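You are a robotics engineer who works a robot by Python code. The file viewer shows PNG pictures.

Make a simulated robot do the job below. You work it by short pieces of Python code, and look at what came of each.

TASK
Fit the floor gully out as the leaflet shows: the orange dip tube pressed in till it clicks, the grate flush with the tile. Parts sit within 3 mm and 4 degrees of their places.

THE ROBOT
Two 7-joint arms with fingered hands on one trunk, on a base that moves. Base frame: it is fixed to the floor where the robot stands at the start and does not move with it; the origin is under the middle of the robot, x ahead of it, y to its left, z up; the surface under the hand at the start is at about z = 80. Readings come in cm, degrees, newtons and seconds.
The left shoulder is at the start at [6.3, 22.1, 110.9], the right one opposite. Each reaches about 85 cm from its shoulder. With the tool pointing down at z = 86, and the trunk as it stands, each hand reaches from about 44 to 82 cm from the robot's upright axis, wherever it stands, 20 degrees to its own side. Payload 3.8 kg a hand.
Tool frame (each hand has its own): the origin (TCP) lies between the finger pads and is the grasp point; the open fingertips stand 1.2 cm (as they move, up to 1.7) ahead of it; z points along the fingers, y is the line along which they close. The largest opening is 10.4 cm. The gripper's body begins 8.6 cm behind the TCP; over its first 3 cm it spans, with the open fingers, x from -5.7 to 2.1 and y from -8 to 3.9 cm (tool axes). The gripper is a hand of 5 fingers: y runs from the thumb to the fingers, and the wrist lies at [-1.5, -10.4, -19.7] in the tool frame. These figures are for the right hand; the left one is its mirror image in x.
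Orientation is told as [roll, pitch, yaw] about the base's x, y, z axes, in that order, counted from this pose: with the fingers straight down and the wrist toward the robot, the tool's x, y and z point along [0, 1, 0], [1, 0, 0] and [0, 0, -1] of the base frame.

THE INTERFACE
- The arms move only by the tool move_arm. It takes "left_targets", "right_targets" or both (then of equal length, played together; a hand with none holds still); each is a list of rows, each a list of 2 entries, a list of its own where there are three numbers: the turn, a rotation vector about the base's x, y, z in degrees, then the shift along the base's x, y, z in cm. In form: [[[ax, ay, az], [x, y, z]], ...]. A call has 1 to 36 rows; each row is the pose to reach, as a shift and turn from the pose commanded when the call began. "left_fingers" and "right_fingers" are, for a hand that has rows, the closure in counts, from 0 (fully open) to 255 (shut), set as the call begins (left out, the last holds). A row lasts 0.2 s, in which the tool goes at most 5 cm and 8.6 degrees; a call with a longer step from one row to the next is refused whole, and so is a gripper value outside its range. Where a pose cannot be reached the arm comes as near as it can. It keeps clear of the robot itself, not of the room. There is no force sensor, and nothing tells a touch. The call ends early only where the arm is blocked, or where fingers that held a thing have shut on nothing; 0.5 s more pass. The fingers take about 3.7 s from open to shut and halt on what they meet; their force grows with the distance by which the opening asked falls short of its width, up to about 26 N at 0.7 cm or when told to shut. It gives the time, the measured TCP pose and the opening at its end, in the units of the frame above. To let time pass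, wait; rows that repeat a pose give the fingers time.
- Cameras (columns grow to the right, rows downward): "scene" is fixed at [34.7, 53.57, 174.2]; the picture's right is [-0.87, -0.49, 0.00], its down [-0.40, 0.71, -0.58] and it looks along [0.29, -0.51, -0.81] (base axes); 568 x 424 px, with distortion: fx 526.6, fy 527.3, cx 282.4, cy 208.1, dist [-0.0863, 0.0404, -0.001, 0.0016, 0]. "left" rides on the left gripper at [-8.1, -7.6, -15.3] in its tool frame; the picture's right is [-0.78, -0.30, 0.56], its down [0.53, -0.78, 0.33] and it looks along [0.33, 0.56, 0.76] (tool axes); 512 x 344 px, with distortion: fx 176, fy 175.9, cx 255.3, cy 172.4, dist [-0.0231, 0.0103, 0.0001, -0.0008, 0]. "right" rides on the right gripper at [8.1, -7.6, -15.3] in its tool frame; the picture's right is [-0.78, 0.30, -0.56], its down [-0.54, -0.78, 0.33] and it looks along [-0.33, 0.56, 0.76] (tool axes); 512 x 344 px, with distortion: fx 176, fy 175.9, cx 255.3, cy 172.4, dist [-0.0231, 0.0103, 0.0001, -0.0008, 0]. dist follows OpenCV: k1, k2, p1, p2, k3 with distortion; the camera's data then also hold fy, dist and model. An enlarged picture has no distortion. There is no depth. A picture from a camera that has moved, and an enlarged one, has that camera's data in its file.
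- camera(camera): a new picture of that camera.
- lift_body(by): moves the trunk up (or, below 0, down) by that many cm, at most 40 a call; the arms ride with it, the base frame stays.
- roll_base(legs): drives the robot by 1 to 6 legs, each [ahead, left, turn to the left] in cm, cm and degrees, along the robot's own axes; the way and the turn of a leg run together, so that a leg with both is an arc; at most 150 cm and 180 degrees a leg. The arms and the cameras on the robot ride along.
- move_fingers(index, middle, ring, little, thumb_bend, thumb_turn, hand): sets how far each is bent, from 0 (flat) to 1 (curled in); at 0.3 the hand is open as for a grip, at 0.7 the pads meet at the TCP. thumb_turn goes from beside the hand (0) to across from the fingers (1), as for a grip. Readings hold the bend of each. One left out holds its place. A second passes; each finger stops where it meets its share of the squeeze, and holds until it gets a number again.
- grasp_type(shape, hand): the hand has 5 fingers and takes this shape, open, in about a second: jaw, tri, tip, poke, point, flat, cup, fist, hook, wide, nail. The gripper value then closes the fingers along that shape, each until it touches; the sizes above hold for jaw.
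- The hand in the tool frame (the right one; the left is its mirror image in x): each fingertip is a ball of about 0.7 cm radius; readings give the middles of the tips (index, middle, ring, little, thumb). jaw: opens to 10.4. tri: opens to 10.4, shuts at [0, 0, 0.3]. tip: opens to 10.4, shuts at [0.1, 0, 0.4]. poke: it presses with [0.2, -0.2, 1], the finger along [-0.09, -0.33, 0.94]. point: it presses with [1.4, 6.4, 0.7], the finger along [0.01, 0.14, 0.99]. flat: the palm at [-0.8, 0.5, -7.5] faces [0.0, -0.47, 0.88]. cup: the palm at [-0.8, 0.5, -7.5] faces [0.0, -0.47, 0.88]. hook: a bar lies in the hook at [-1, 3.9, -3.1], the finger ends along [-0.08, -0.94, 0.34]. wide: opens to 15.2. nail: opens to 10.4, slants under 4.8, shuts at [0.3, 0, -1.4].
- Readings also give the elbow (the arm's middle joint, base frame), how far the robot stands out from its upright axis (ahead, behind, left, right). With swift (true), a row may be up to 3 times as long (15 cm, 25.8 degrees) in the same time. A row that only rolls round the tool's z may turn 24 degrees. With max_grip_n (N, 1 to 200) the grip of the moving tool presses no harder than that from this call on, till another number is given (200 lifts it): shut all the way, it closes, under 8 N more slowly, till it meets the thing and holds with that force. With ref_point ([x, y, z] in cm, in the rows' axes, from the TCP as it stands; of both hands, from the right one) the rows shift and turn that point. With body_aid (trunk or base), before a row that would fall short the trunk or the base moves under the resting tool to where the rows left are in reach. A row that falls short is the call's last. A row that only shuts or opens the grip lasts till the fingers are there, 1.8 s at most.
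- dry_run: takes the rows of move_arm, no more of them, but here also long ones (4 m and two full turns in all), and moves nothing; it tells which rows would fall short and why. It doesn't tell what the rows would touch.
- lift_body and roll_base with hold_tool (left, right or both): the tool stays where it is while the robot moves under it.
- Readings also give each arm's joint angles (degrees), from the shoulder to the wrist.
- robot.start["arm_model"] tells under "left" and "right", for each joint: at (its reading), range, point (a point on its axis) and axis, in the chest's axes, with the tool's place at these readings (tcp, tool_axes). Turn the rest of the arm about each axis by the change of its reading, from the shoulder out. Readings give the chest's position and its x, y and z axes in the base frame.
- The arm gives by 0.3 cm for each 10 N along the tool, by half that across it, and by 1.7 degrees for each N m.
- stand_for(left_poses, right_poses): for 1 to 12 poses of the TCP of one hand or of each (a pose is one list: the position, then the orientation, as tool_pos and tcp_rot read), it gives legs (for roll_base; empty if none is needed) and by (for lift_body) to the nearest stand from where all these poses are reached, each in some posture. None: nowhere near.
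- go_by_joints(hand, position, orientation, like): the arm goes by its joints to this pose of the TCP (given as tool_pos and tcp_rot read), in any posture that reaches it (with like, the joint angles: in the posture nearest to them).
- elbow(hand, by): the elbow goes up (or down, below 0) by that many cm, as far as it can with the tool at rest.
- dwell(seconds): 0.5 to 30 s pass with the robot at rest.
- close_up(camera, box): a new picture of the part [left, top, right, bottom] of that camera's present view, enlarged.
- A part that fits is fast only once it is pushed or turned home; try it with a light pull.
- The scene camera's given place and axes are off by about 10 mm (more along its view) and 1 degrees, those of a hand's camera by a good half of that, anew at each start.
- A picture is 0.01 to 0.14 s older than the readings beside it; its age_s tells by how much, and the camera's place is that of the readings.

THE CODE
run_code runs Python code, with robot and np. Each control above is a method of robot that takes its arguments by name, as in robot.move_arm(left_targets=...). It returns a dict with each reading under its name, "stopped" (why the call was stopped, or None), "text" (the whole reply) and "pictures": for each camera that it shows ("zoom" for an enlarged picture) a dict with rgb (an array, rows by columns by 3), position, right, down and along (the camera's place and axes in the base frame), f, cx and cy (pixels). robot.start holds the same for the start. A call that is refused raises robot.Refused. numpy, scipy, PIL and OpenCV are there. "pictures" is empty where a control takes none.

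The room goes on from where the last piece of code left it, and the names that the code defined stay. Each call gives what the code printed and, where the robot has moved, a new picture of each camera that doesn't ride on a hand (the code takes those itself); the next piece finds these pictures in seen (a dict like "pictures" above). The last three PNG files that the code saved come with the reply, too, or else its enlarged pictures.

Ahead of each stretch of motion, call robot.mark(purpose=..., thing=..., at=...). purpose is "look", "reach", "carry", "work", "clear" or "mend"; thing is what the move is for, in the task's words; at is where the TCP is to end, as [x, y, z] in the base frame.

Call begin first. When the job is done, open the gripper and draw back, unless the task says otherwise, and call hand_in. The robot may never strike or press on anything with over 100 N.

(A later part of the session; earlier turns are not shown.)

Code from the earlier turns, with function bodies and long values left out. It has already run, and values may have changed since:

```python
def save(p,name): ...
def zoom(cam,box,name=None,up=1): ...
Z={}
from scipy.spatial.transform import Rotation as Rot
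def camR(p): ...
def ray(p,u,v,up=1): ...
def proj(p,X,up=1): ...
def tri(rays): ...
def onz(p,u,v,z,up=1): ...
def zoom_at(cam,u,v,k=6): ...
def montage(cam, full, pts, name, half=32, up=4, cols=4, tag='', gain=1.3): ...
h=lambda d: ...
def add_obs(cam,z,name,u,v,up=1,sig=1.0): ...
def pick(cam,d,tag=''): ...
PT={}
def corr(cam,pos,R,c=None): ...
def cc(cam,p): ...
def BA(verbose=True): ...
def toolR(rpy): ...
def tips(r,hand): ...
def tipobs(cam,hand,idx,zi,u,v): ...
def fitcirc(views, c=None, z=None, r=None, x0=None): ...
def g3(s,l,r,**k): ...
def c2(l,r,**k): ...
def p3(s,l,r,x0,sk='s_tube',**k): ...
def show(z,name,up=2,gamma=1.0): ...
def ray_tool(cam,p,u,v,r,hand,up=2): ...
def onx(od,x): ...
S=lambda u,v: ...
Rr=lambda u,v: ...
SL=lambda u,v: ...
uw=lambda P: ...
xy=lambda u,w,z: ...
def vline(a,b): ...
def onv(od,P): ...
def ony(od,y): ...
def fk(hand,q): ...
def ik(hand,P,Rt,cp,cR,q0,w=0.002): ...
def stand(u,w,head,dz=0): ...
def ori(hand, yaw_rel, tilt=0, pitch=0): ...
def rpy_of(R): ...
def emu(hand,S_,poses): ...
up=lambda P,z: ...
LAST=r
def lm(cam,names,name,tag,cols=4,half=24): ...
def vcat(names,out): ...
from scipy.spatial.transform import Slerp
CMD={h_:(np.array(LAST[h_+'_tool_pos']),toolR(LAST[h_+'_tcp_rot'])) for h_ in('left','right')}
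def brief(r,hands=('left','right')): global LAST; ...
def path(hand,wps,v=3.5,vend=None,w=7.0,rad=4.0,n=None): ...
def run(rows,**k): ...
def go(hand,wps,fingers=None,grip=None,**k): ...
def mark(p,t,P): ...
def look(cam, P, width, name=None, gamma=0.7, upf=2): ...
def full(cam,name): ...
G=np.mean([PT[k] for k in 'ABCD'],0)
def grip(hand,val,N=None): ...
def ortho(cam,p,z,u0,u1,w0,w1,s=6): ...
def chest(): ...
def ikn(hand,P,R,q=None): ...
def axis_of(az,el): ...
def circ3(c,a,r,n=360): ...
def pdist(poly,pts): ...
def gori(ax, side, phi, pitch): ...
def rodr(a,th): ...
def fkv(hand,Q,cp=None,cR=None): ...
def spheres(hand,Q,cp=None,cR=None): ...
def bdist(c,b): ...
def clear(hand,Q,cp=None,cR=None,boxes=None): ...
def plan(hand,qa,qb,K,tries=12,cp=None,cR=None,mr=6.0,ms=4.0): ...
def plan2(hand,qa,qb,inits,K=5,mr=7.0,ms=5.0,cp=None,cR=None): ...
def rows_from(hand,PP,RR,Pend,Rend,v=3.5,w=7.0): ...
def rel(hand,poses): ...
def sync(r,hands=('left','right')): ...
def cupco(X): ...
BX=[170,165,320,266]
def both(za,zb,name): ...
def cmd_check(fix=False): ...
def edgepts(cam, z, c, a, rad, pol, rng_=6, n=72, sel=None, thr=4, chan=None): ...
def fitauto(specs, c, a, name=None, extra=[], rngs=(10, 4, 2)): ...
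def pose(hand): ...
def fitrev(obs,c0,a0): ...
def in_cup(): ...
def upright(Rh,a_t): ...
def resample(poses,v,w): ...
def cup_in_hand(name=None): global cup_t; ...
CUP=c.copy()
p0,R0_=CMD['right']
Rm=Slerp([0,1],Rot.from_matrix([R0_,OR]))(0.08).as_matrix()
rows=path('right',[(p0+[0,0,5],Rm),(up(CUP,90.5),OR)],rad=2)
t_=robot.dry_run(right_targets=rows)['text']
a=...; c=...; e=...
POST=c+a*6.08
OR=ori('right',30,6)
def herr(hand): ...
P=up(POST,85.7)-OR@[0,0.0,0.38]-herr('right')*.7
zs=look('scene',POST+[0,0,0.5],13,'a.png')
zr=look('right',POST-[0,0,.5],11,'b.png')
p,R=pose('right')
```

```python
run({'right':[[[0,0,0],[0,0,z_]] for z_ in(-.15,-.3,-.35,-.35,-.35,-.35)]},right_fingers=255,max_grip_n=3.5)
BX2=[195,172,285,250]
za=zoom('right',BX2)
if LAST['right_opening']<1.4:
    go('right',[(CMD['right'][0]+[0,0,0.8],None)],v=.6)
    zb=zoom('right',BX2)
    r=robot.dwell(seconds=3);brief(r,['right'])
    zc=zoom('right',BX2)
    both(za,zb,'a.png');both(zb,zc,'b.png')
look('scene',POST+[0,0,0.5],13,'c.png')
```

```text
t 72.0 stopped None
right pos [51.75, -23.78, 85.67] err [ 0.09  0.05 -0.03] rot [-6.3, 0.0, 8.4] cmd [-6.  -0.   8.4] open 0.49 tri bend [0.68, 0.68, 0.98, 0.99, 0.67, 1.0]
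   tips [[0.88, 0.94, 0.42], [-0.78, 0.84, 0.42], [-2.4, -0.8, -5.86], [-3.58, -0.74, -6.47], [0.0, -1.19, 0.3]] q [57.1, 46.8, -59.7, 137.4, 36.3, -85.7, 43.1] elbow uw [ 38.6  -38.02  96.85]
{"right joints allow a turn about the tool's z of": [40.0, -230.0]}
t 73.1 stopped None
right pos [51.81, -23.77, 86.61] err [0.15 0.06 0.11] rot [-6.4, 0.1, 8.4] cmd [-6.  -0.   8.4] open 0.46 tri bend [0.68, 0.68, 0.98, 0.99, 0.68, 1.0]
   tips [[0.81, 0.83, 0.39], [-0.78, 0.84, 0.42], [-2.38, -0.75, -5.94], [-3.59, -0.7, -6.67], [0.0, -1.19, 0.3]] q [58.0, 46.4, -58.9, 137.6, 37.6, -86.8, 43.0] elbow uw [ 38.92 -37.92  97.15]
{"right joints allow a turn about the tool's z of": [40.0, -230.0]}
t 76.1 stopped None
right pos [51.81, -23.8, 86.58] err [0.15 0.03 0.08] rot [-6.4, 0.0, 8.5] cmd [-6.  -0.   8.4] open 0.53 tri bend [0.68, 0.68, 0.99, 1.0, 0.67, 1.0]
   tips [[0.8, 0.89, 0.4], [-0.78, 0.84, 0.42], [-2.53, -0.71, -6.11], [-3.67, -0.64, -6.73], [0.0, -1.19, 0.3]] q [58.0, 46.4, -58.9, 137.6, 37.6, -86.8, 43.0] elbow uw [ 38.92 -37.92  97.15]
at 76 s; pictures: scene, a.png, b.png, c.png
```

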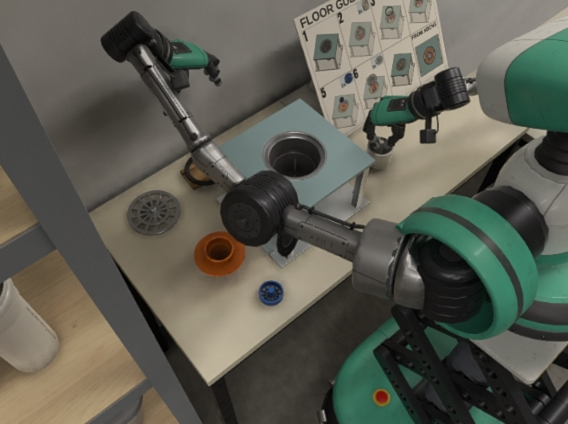

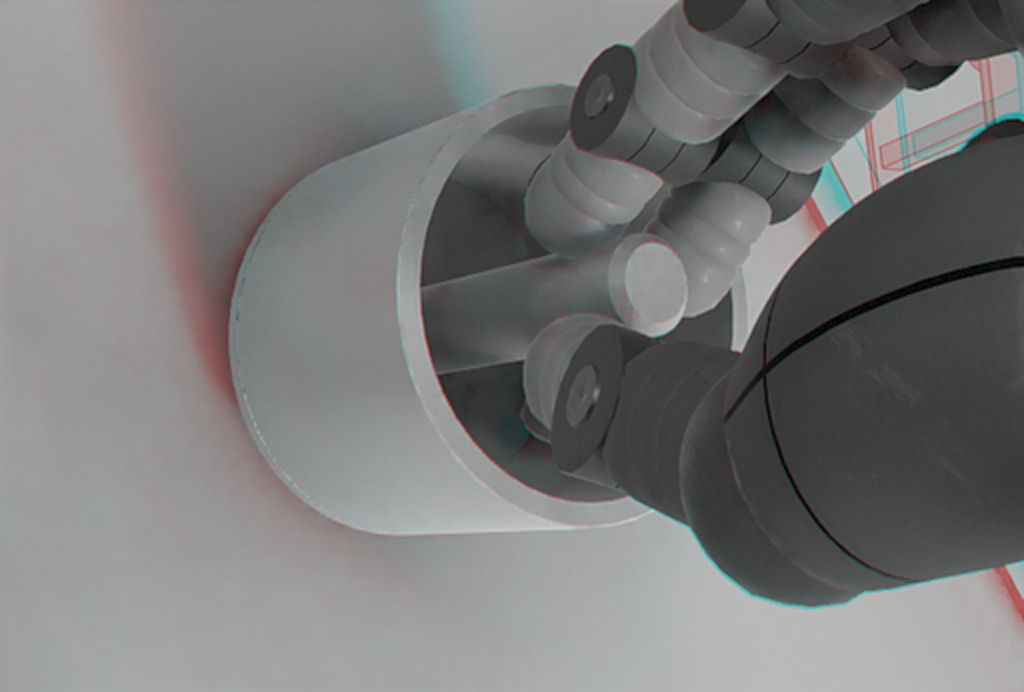

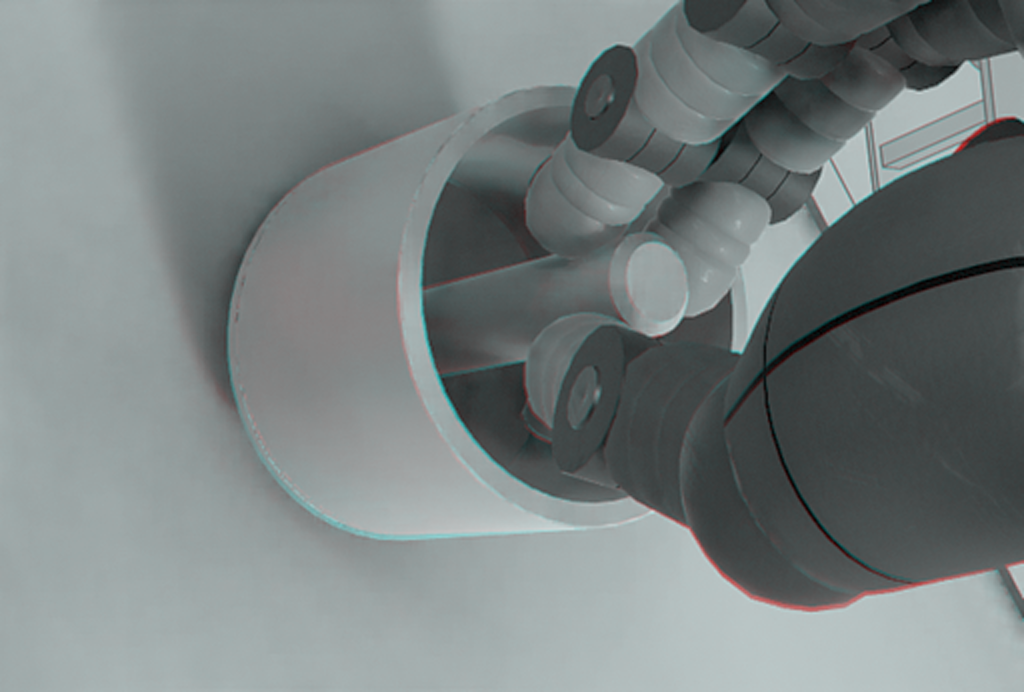

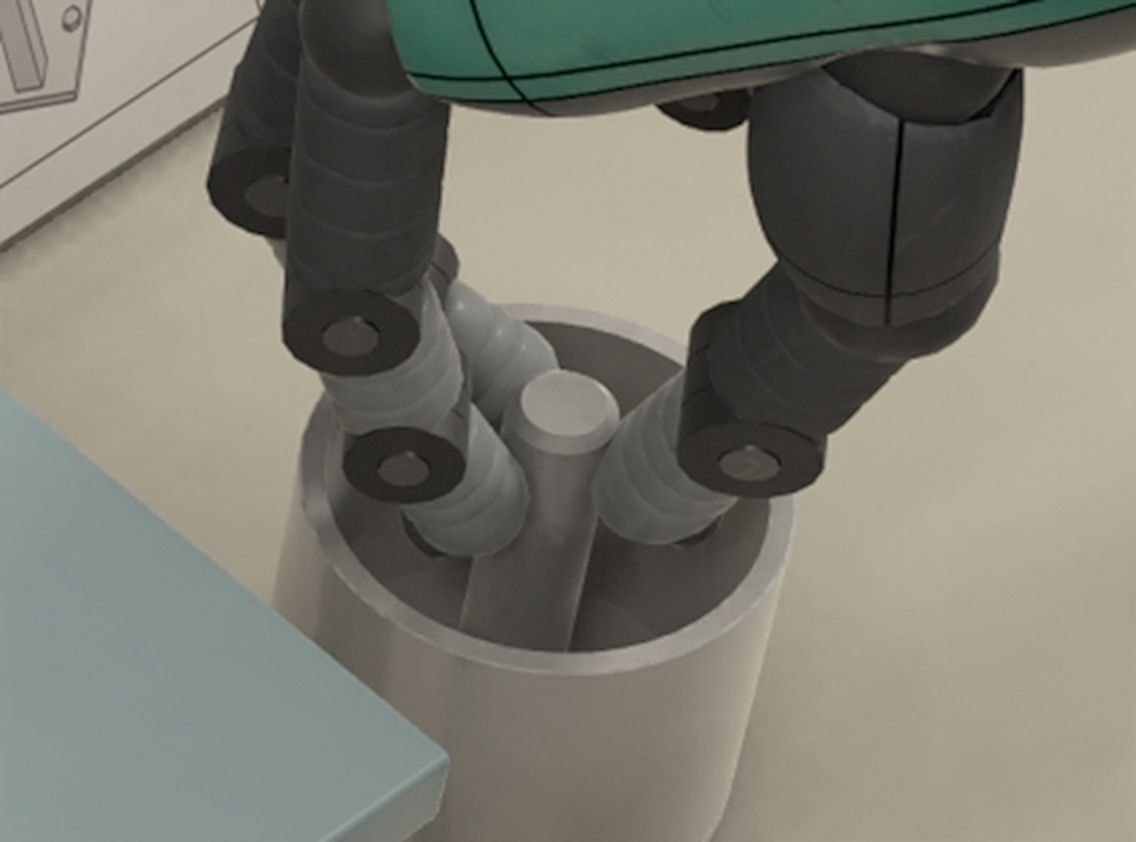

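```python
def cupfit(c,a,name,zs=None):
    zr=zoom('right',BX2)
    sp=[('right',zr,4.7,2.59,1,{}),('right',zr,6.08,.53,-1,{'n':24,'thr':1}),('right',zr,0.3,2.88,0,{'thr':2,'sel':lambda X,p:p[0]<165})]
    if zs is not None: sp+=[('scene',zs,4.7,2.59,1,{}),('scene',zs,6.08,.53,-1,{'n':24,'thr':1})]
    c,a,e=fitauto(sp,c,a,name);print('cup',c,a,e,'post',c+a*6.08);return c,a
c,a=cupfit(POST-[0,0,5.2],np.array([0,0,1.]),None,look('scene',POST,13))
p,R=pose('right');cup_t=(R.T@(c-p),R.T@a)
OR2=ori('right',45,6)
PG=up(G,85.63)-OR2@cup_t[0]
rows=path('right',[(up(CMD['right'][0],104),OR),(up(PG,104),OR2),(up(PG,100),OR2)],v=2.2,rad=4);t_=robot.dry_run(right_targets=rows+rel('right',[(PG,OR2)]))['text'];print(len(rows),t_)
if t_.startswith('every'):
    mark('carry','grey trap cup',PG)
    run({'right':rows})
    p,R=pose('right');c,a=p+R@cup_t[0],R@cup_t[1]
    c,a=cupfit(c,a,'a.png',look('scene',c+[0,0,3],18))
```

```text
cup [ 51.64 -23.7   80.96] [ 0.03 -0.02  1.  ] 0.016 post [ 51.83 -23.79  87.03]
23 every row is in reach
right fingertips at the last pose, as now bent (base frame): [[64.3, -3.9, 90.8], [65.0, -5.4, 90.9], [64.0, -6.9, 97.6], [64.4, -8.0, 98.3], [62.8, -5.5, 91.0]]
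t 81.1 stopped None
right pos [63.78, -4.92, 99.96] err [-0.05  0.1  -0.04] rot [-6.3, 0.1, 23.3] cmd [-6.  -0.  23.4] open 0.53 tri bend [0.68, 0.68, 0.99, 1.0, 0.67, 1.0]
   tips [[0.8, 0.89, 0.4], [-0.78, 0.84, 0.42], [-2.53, -0.71, -6.11], [-3.67, -0.64, -6.73], [0.0, -1.19, 0.3]] q [93.6, 5.5, -69.1, 99.3, 56.1, -87.7, 39.5] elbow uw [ 51.3  -18.71 108.15]
{"right joints allow a turn about the tool's z of": [100.0, -110.0]}
cup [63.62 -4.92 94.32] [ 0.05 -0.01  1.  ] 0.023 post [ 63.91  -4.99 100.39]
at 81 s; pictures: scene, a.png
```

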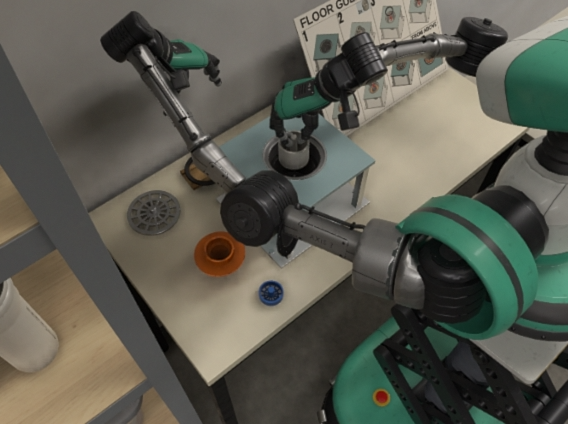

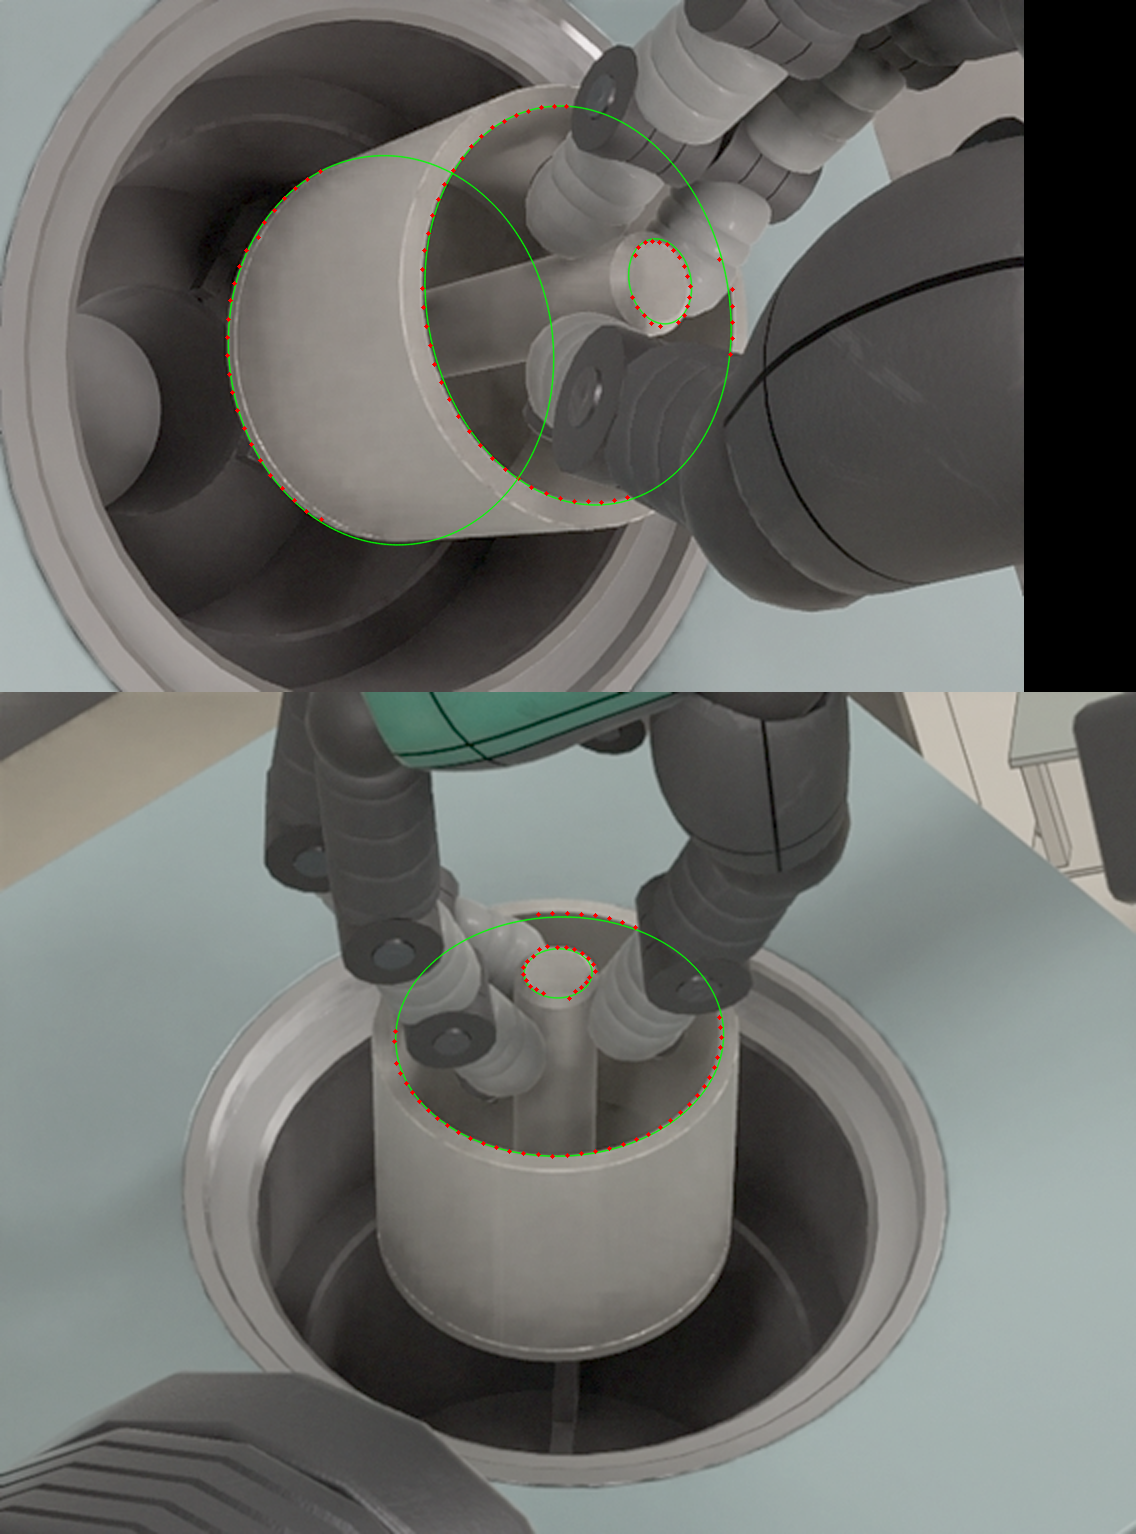

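```python
zs=look('scene',up(G,103),14,'a.png',.55);zr=look('right',up(G,102),14,'b.png',.55)
G=np.mean([PT[k] for k in 'ABCD'],0)
for n,a_,b_ in[('foot',(561,672),(580,532))]:
    print(tri([ray(cc('scene',Z['s_gul']),*a_,2),ray(cc('left',Z['l_gul']),*b_,2)]))
print('sh out',g3([(560,393),(330,480),(790,490)],[(570,296),(240,520)],[(450,268),(748,490)],c=G))
print('bore',g3([(273,470),(560,258),(850,480)],[(205,460),(590,178),(788,330)],[(265,315),(460,163),(790,430)],c=G))
```

```text
(array([64.78, -7.59, 85.55]), [0.02, 0.02])
sh out (array([63.63, -4.93, 91.13,  4.99]), 0.075)
bore (array([63.63, -4.93, 94.77,  4.97]), 0.052)
at 81 s; pictures: a.png, b.png
```

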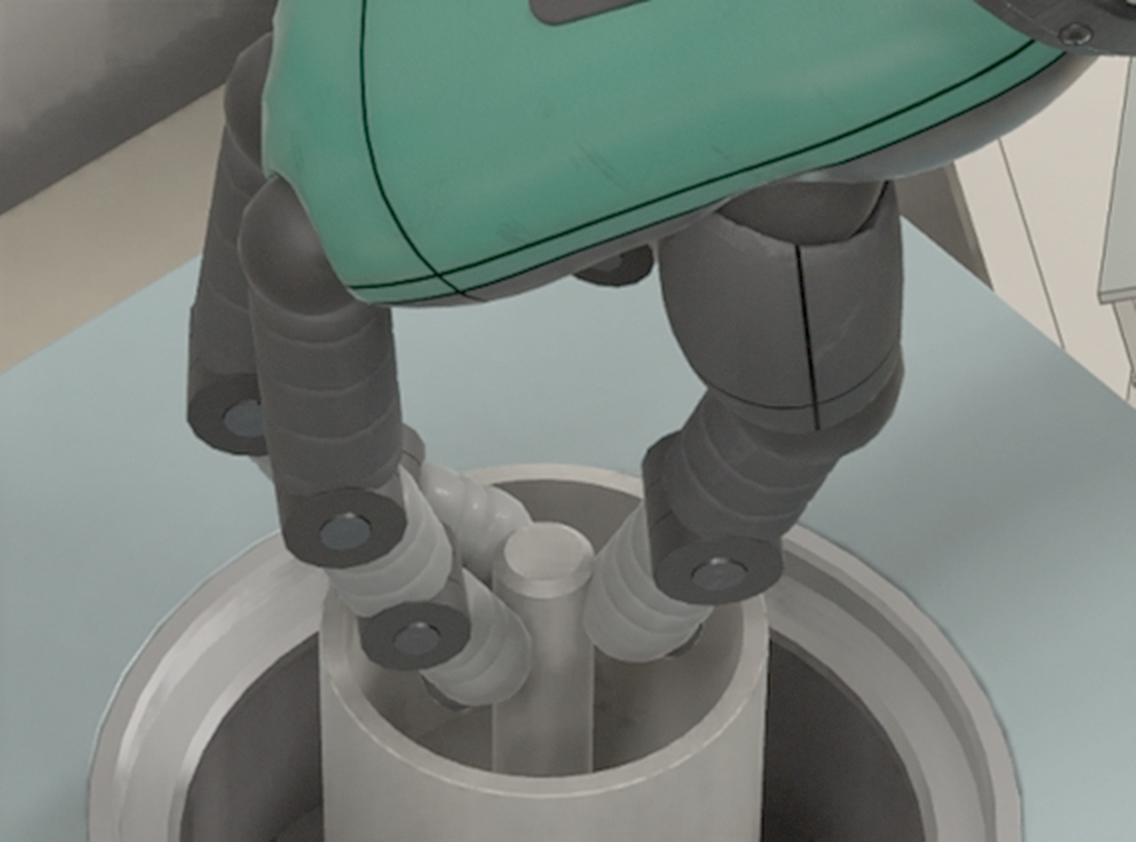

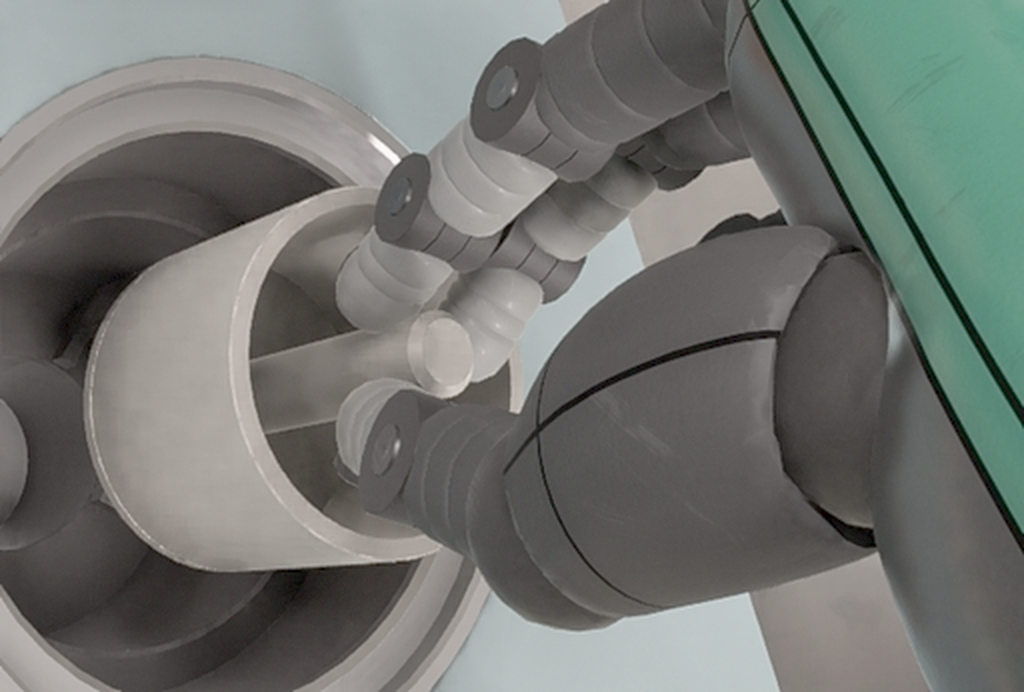

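```python
mP=onx(ray_tool('scene',zs,247,416,LAST,'right'),0.05)-[0.95,0,0];print(mP)
iP=tri([ray_tool('scene',zs,345,532,LAST,'right'),ray_tool('right',zr,501,87,LAST,'right')])[0]-[0.95,0,0];print(iP)
tM=onx(ray_tool('scene',zs,820,400,LAST,'right'),0.2);print(tM)
p,R=pose('right');cup_t=(R.T@(c-p),R.T@a)
for pt in(0,2.5,4):
    R2_=ori('right',45,7,pt);PG=up(G,85.58)-R2_@cup_t[0]
    print(pt,'axis',R2_@cup_t[1],[(round(np.linalg.norm((PG+R2_@X-G)[:2]),2),round((PG+R2_@X)[2],2)) for X in(mP,iP,tM,[-4.4,1.2,-4.7],[-2.7,1.75,-3.4])])
```

```text
[-0.9   3.85 -3.17]
[ 0.92  2.45 -3.31]
[ 0.2  -3.25 -4.45]
0 axis [0.04 0.   1.  ] [(np.float64(4.02), np.float64(94.48)), (np.float64(2.91), np.float64(94.4)), (np.float64(3.2), np.float64(95.61)), (np.float64(4.02), np.float64(96.42)), (np.float64(2.95), np.float64(94.93))]
2.5 axis [ 0.   -0.02  1.  ] [(np.float64(3.64), np.float64(94.64)), (np.float64(2.58), np.float64(94.5)), (np.float64(3.62), np.float64(95.47)), (np.float64(3.88), np.float64(96.47)), (np.float64(2.7), np.float64(95.0))]
4 axis [-0.02 -0.03  1.  ] [(np.float64(3.4), np.float64(94.73)), (np.float64(2.38), np.float64(94.56)), (np.float64(3.87), np.float64(95.38)), (np.float64(3.83), np.float64(96.49)), (np.float64(2.57), np.float64(95.03))]
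at 81 s; pictures: none, as the robot has not moved
```

```python
OR3=ori('right',45,6,2.2);PG=up(G,85.58)-OR3@cup_t[0]-herr('right')*.7
mark('carry','grey trap cup',PG)
go('right',[(PG+[0,0,3.5],OR3),(PG,OR3)],v=1.2,rad=1)
p,R=pose('right');c,a=p+R@cup_t[0],R@cup_t[1];print('expected',c)
zs=look('scene',c+[0,0,8],16,'b.png',.55)
c,a=cupfit(c,a,'a.png')
```

```text
t 83.5 stopped None
right pos [63.66, -5.03, 91.26] err [0.03 0.08 0.01] rot [-6.1, -2.2, 23.7] cmd [-6.   -2.19 23.63] open 0.54 tri bend [0.68, 0.68, 0.99, 1.0, 0.67, 1.0]
   tips [[0.8, 0.89, 0.4], [-0.79, 0.91, 0.38], [-2.53, -0.71, -6.11], [-3.67, -0.64, -6.73], [-0.05, -1.15, 0.32]] q [85.4, 9.8, -77.0, 104.0, 46.3, -78.7, 42.9] elbow uw [ 50.18 -20.99 103.81]
{"right joints allow a turn about the tool's z of": [90.0, -130.0]}
expected [63.7  -4.93 85.62]
cup [64.08 -4.53 85.74] [-0.03 -0.07  1.  ] 0.019 post [63.89 -4.96 91.8 ]
at 83 s; pictures: scene, b.png, a.png
```

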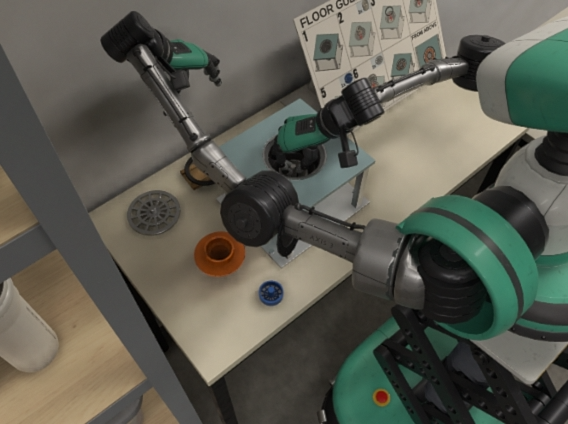

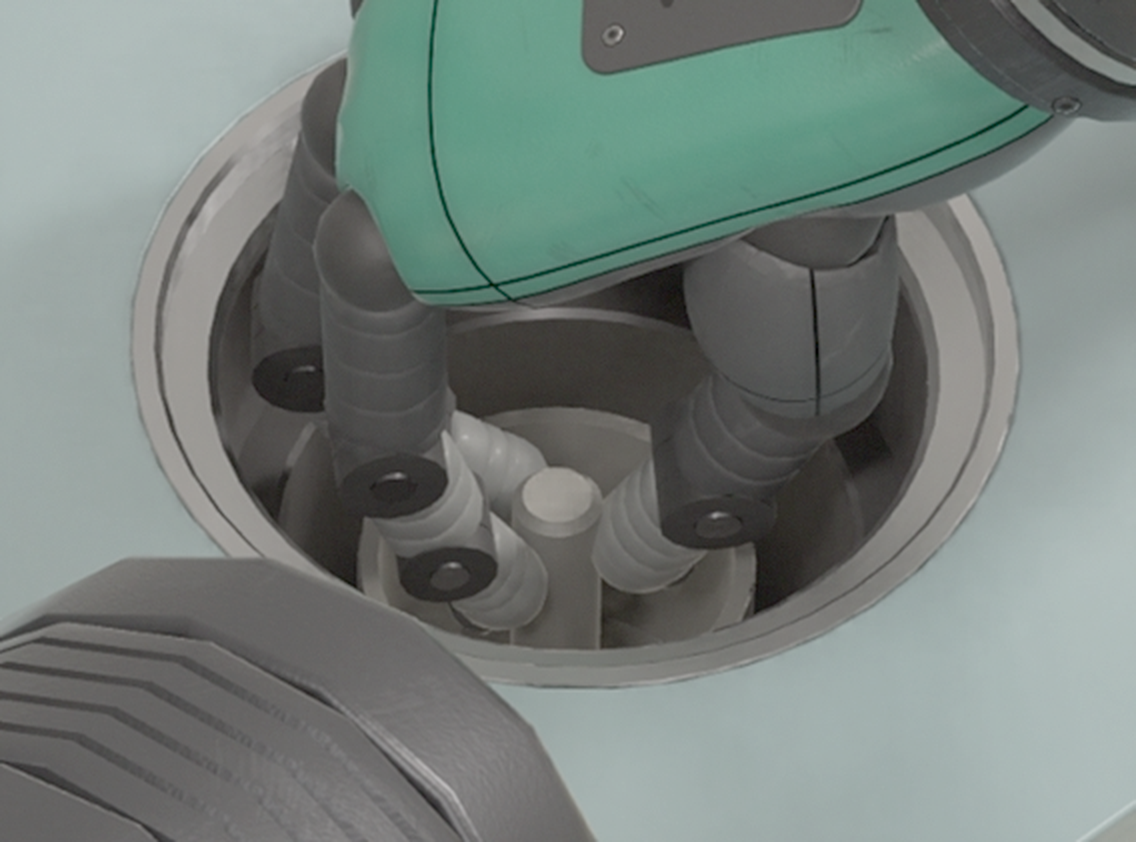

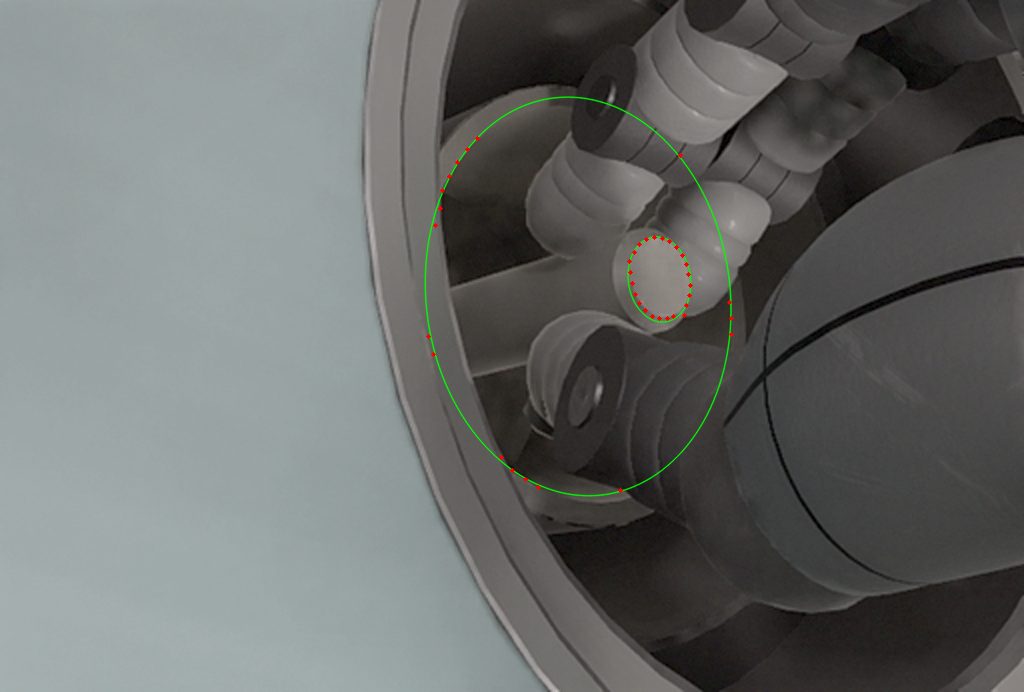

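```python
PARK=xy(69,0,106);RP=ori('right',55,6)
mark('clear','grey trap cup',PARK)
grip('right',220)
rows=path('right',[(up(CMD['right'][0],103),OR3),(PARK,RP)],v=3,rad=4);t_=robot.dry_run(right_targets=rows)['text'];print(len(rows),t_)
if t_.startswith('every') and LAST['right_opening']>1.1:
    run({'right':rows})
    zs=look('scene',up(G,93),15);zr=look('right',up(G,93),22)
    c,a,e=fitauto([('right',zr,4.7,2.88,-1,{'thr':2}),('right',zr,6.08,.53,-1,{'n':24,'thr':1}),('scene',zs,4.7,2.88,-1,{'thr':2}),('scene',zs,6.08,.53,-1,{'n':24,'thr':1})],up(G,85.6),np.array([0,0,1.]),'a.png',rngs=(5,3,2));print(c,a,e,c+a*6.08-G)
    full('right','b.png')
```

```text
t 84.8 stopped None
right pos [63.64, -5.2, 91.25] err [ 0.01 -0.09 -0.  ] rot [-6.1, -2.2, 23.7] cmd [-6.   -2.19 23.63] open 1.31 tri bend [0.64, 0.65, 0.97, 0.98, 0.65, 1.0]
   tips [[0.85, 1.45, 0.33], [-0.82, 1.3, 0.38], [-2.57, -0.6, -5.92], [-3.77, -0.63, -6.53], [-0.04, -1.5, 0.27]] q [85.4, 9.9, -77.0, 104.1, 46.2, -78.7, 43.0] elbow uw [ 50.34 -21.06 103.6 ]
{"right joints allow a turn about the tool's z of": [90.0, -130.0]}
14 every row is in reach
right fingertips at the last pose, as now bent (base frame): [[64.9, -23.9, 105.5], [65.7, -25.4, 105.7], [64.7, -27.3, 112.1], [65.2, -28.3, 112.9], [62.9, -26.2, 105.7]]
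t 88.3 stopped None
right pos [64.24, -25.32, 106.06] err [0.09 0.08 0.06] rot [-5.9, -0.2, 33.4] cmd [-6.   0.  33.4] open 1.38 tri bend [0.64, 0.65, 0.95, 0.96, 0.65, 1.0]
   tips [[0.84, 1.42, 0.42], [-0.83, 1.37, 0.48], [-2.46, -0.74, -5.47], [-3.68, -0.83, -6.22], [-0.04, -1.5, 0.27]] q [92.0, 31.7, -53.8, 99.8, 76.7, -86.0, 5.1] elbow uw [ 48.08 -31.75 108.46]
{"right joints allow a turn about the tool's z of": [170.0, -100.0]}
[63.74 -4.97 85.67] [ 0. -0.  1.] 0.017 [ 0.12 -0.05 -3.78]
at 88 s; pictures: scene, a.png, b.png
```

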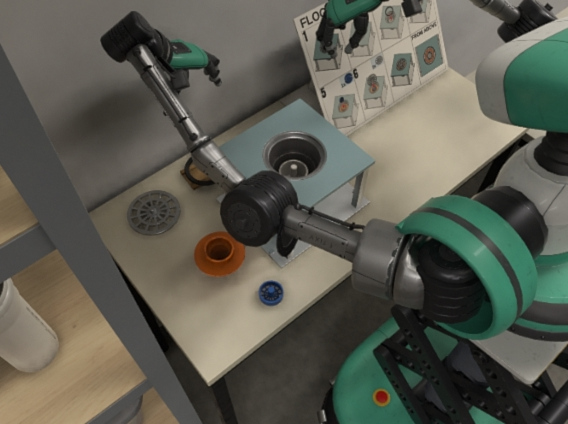

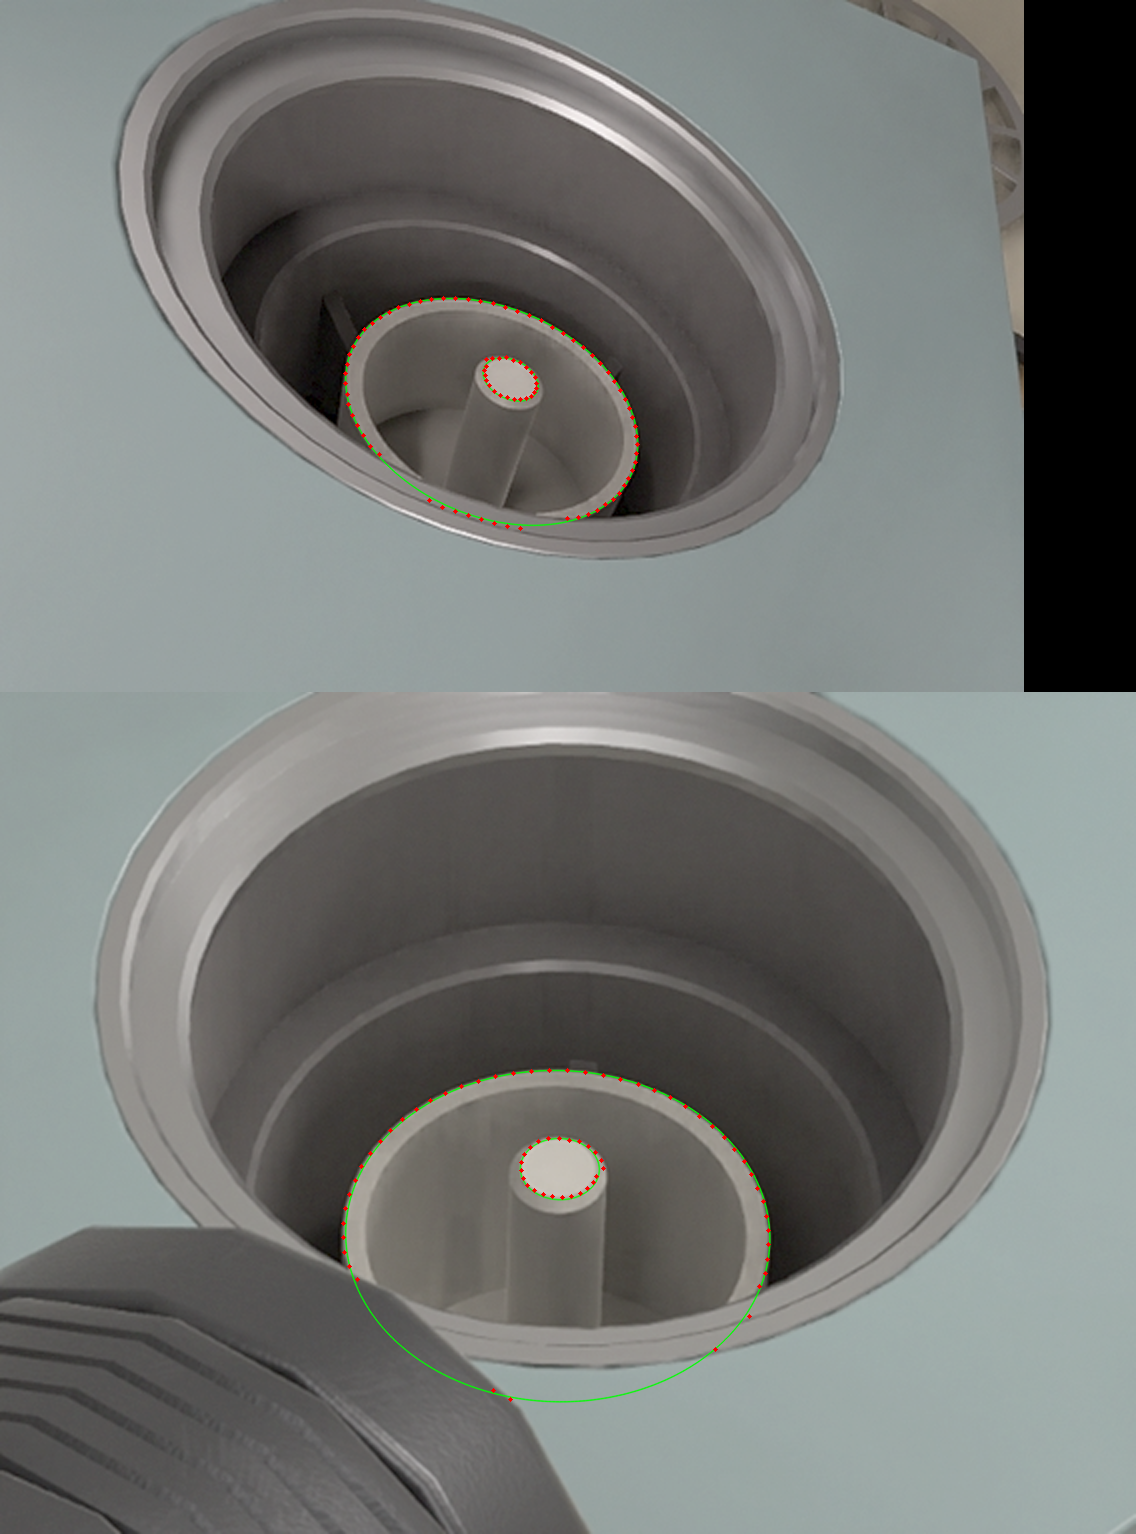

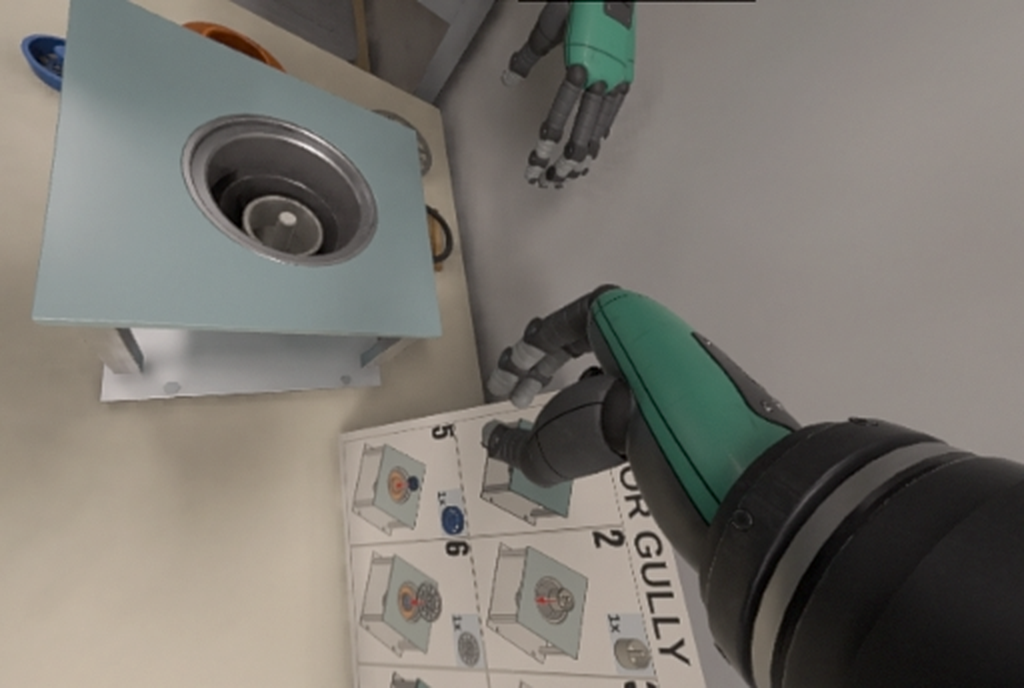

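```python
mark('reach','black sealing ring',xy(77.7,31.9,81.4))
r=robot.move_fingers(index=0.27,middle=0.67,ring=0.62,little=0.5,thumb_bend=0.1,thumb_turn=0.0,hand='left');brief(r,['left']);print(r['robot x, y, heading'])
p,R=pose('left')
zs=look('scene',p+[0,0,5],24,'a.png',.55);zr=look('right',p+[0,0,4],30,'b.png',.55);full('left','c.png')
```

```text
t 89.5 stopped None
left pos [84.87, -3.08, 102.87] err [ 0.12  0.02 -0.07] rot [7.7, -0.2, -106.4] cmd [   8.     0.  -106.6] open 12.8 fingers bend [0.27, 0.61, 0.61, 0.45, 0.08, 0.7]
   tips [[-0.61, 6.3, 0.05], [1.11, 1.78, 0.47], [2.72, 1.85, 0.02], [4.34, 4.17, -1.26], [-4.31, -7.55, -1.3]] q [86.5, 23.6, -17.9, 51.2, 67.1, -108.7, -71.4] elbow uw [ 49.03  36.31 106.69]
[15.86, -2.64, -21.8]
at 90 s; pictures: scene, a.png, b.png, c.png
```

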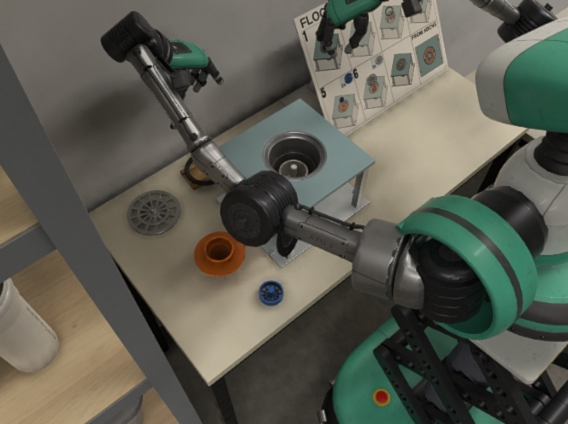

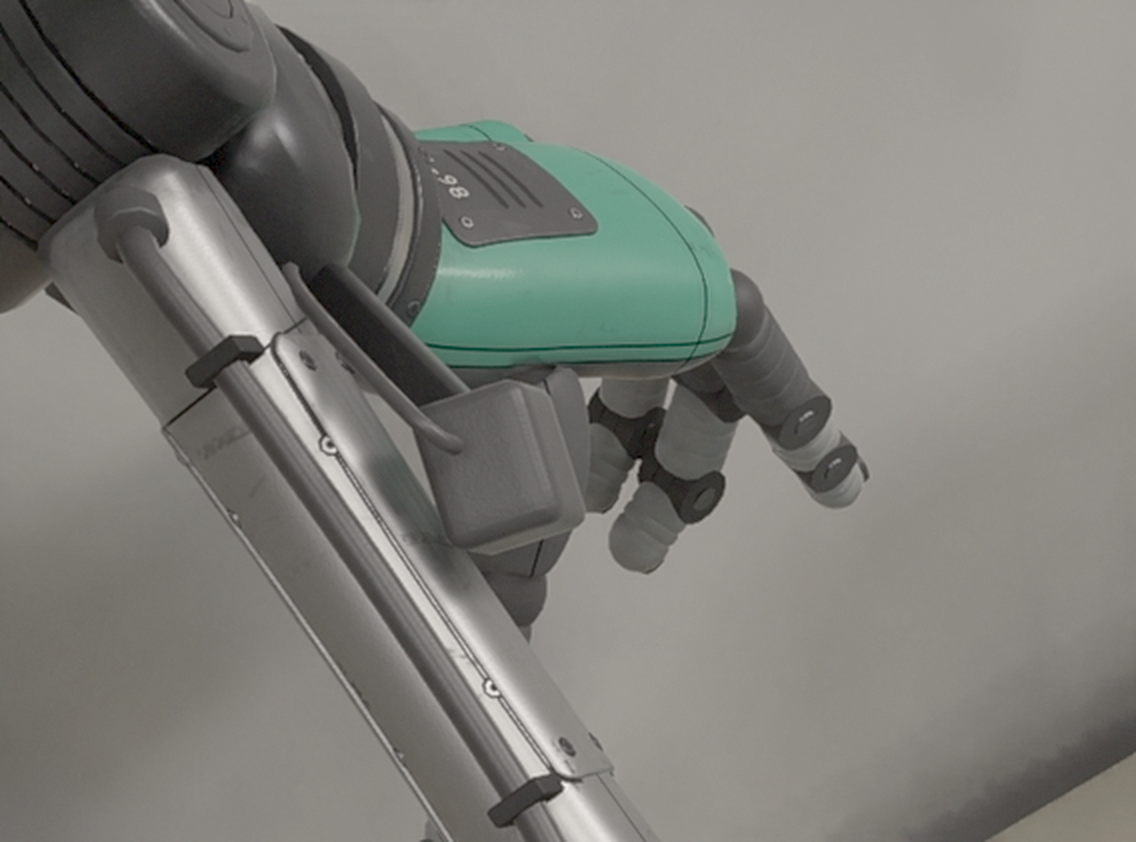

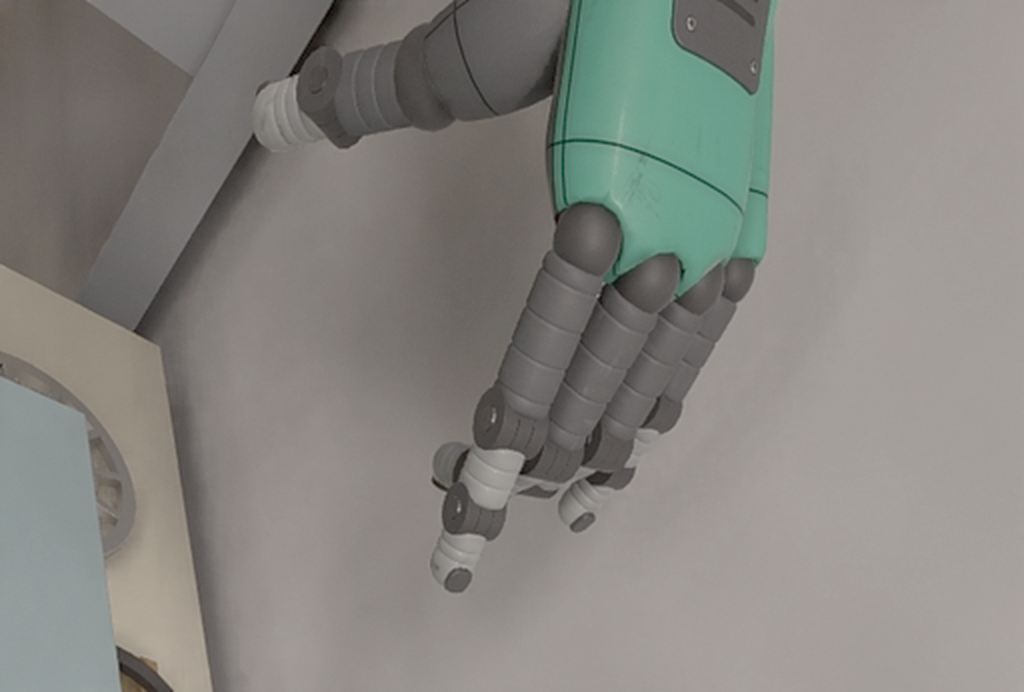

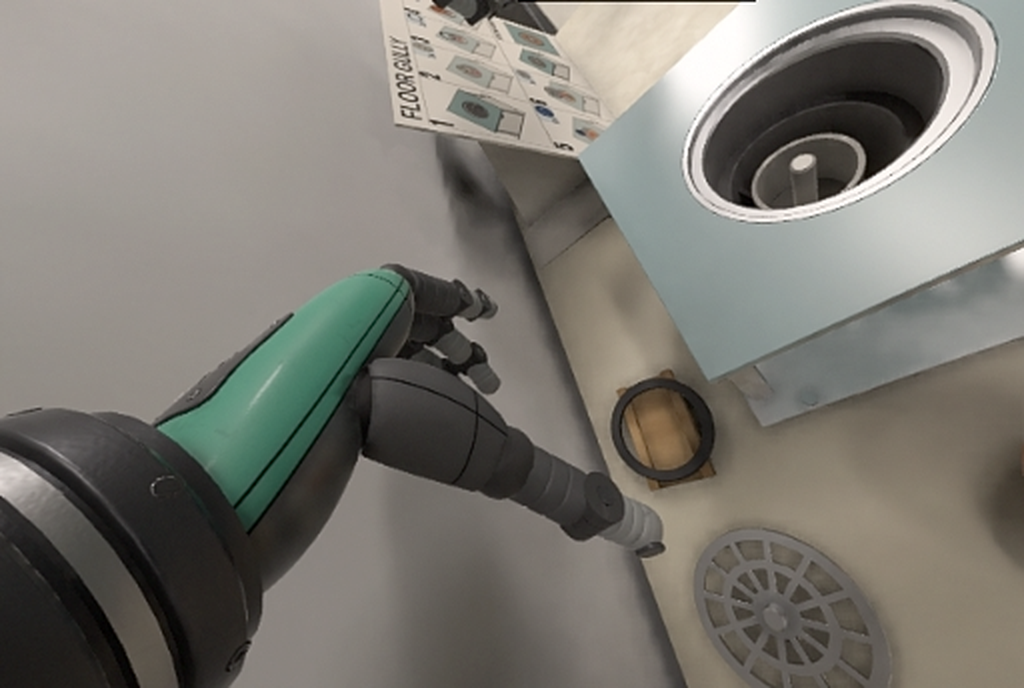

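```python
r=robot.dwell(seconds=2.0);brief(r,['left'])
p,R=pose('left')
zs=look('scene',p+[0,0,5],24,'a.png',.55);zr=look('right',p+[0,0,4],30,'b.png',.55);full('left','c.png')
```

```text
t 91.5 stopped None
left pos [84.88, -3.08, 102.88] err [ 0.13  0.02 -0.06] rot [7.5, -0.2, -106.5] cmd [   8.     0.  -106.6] open 14.97 fingers bend [0.27, 0.67, 0.62, 0.49, 0.2, 0.1]
   tips [[-0.61, 6.3, 0.05], [1.08, 1.11, 0.41], [2.73, 1.8, 0.06], [4.14, 3.66, -1.24], [-10.52, -4.6, -7.29]] q [86.5, 23.6, -17.9, 51.2, 67.1, -108.7, -71.4] elbow uw [ 49.03  36.31 106.69]
at 92 s; pictures: scene, a.png, b.png, c.png
```

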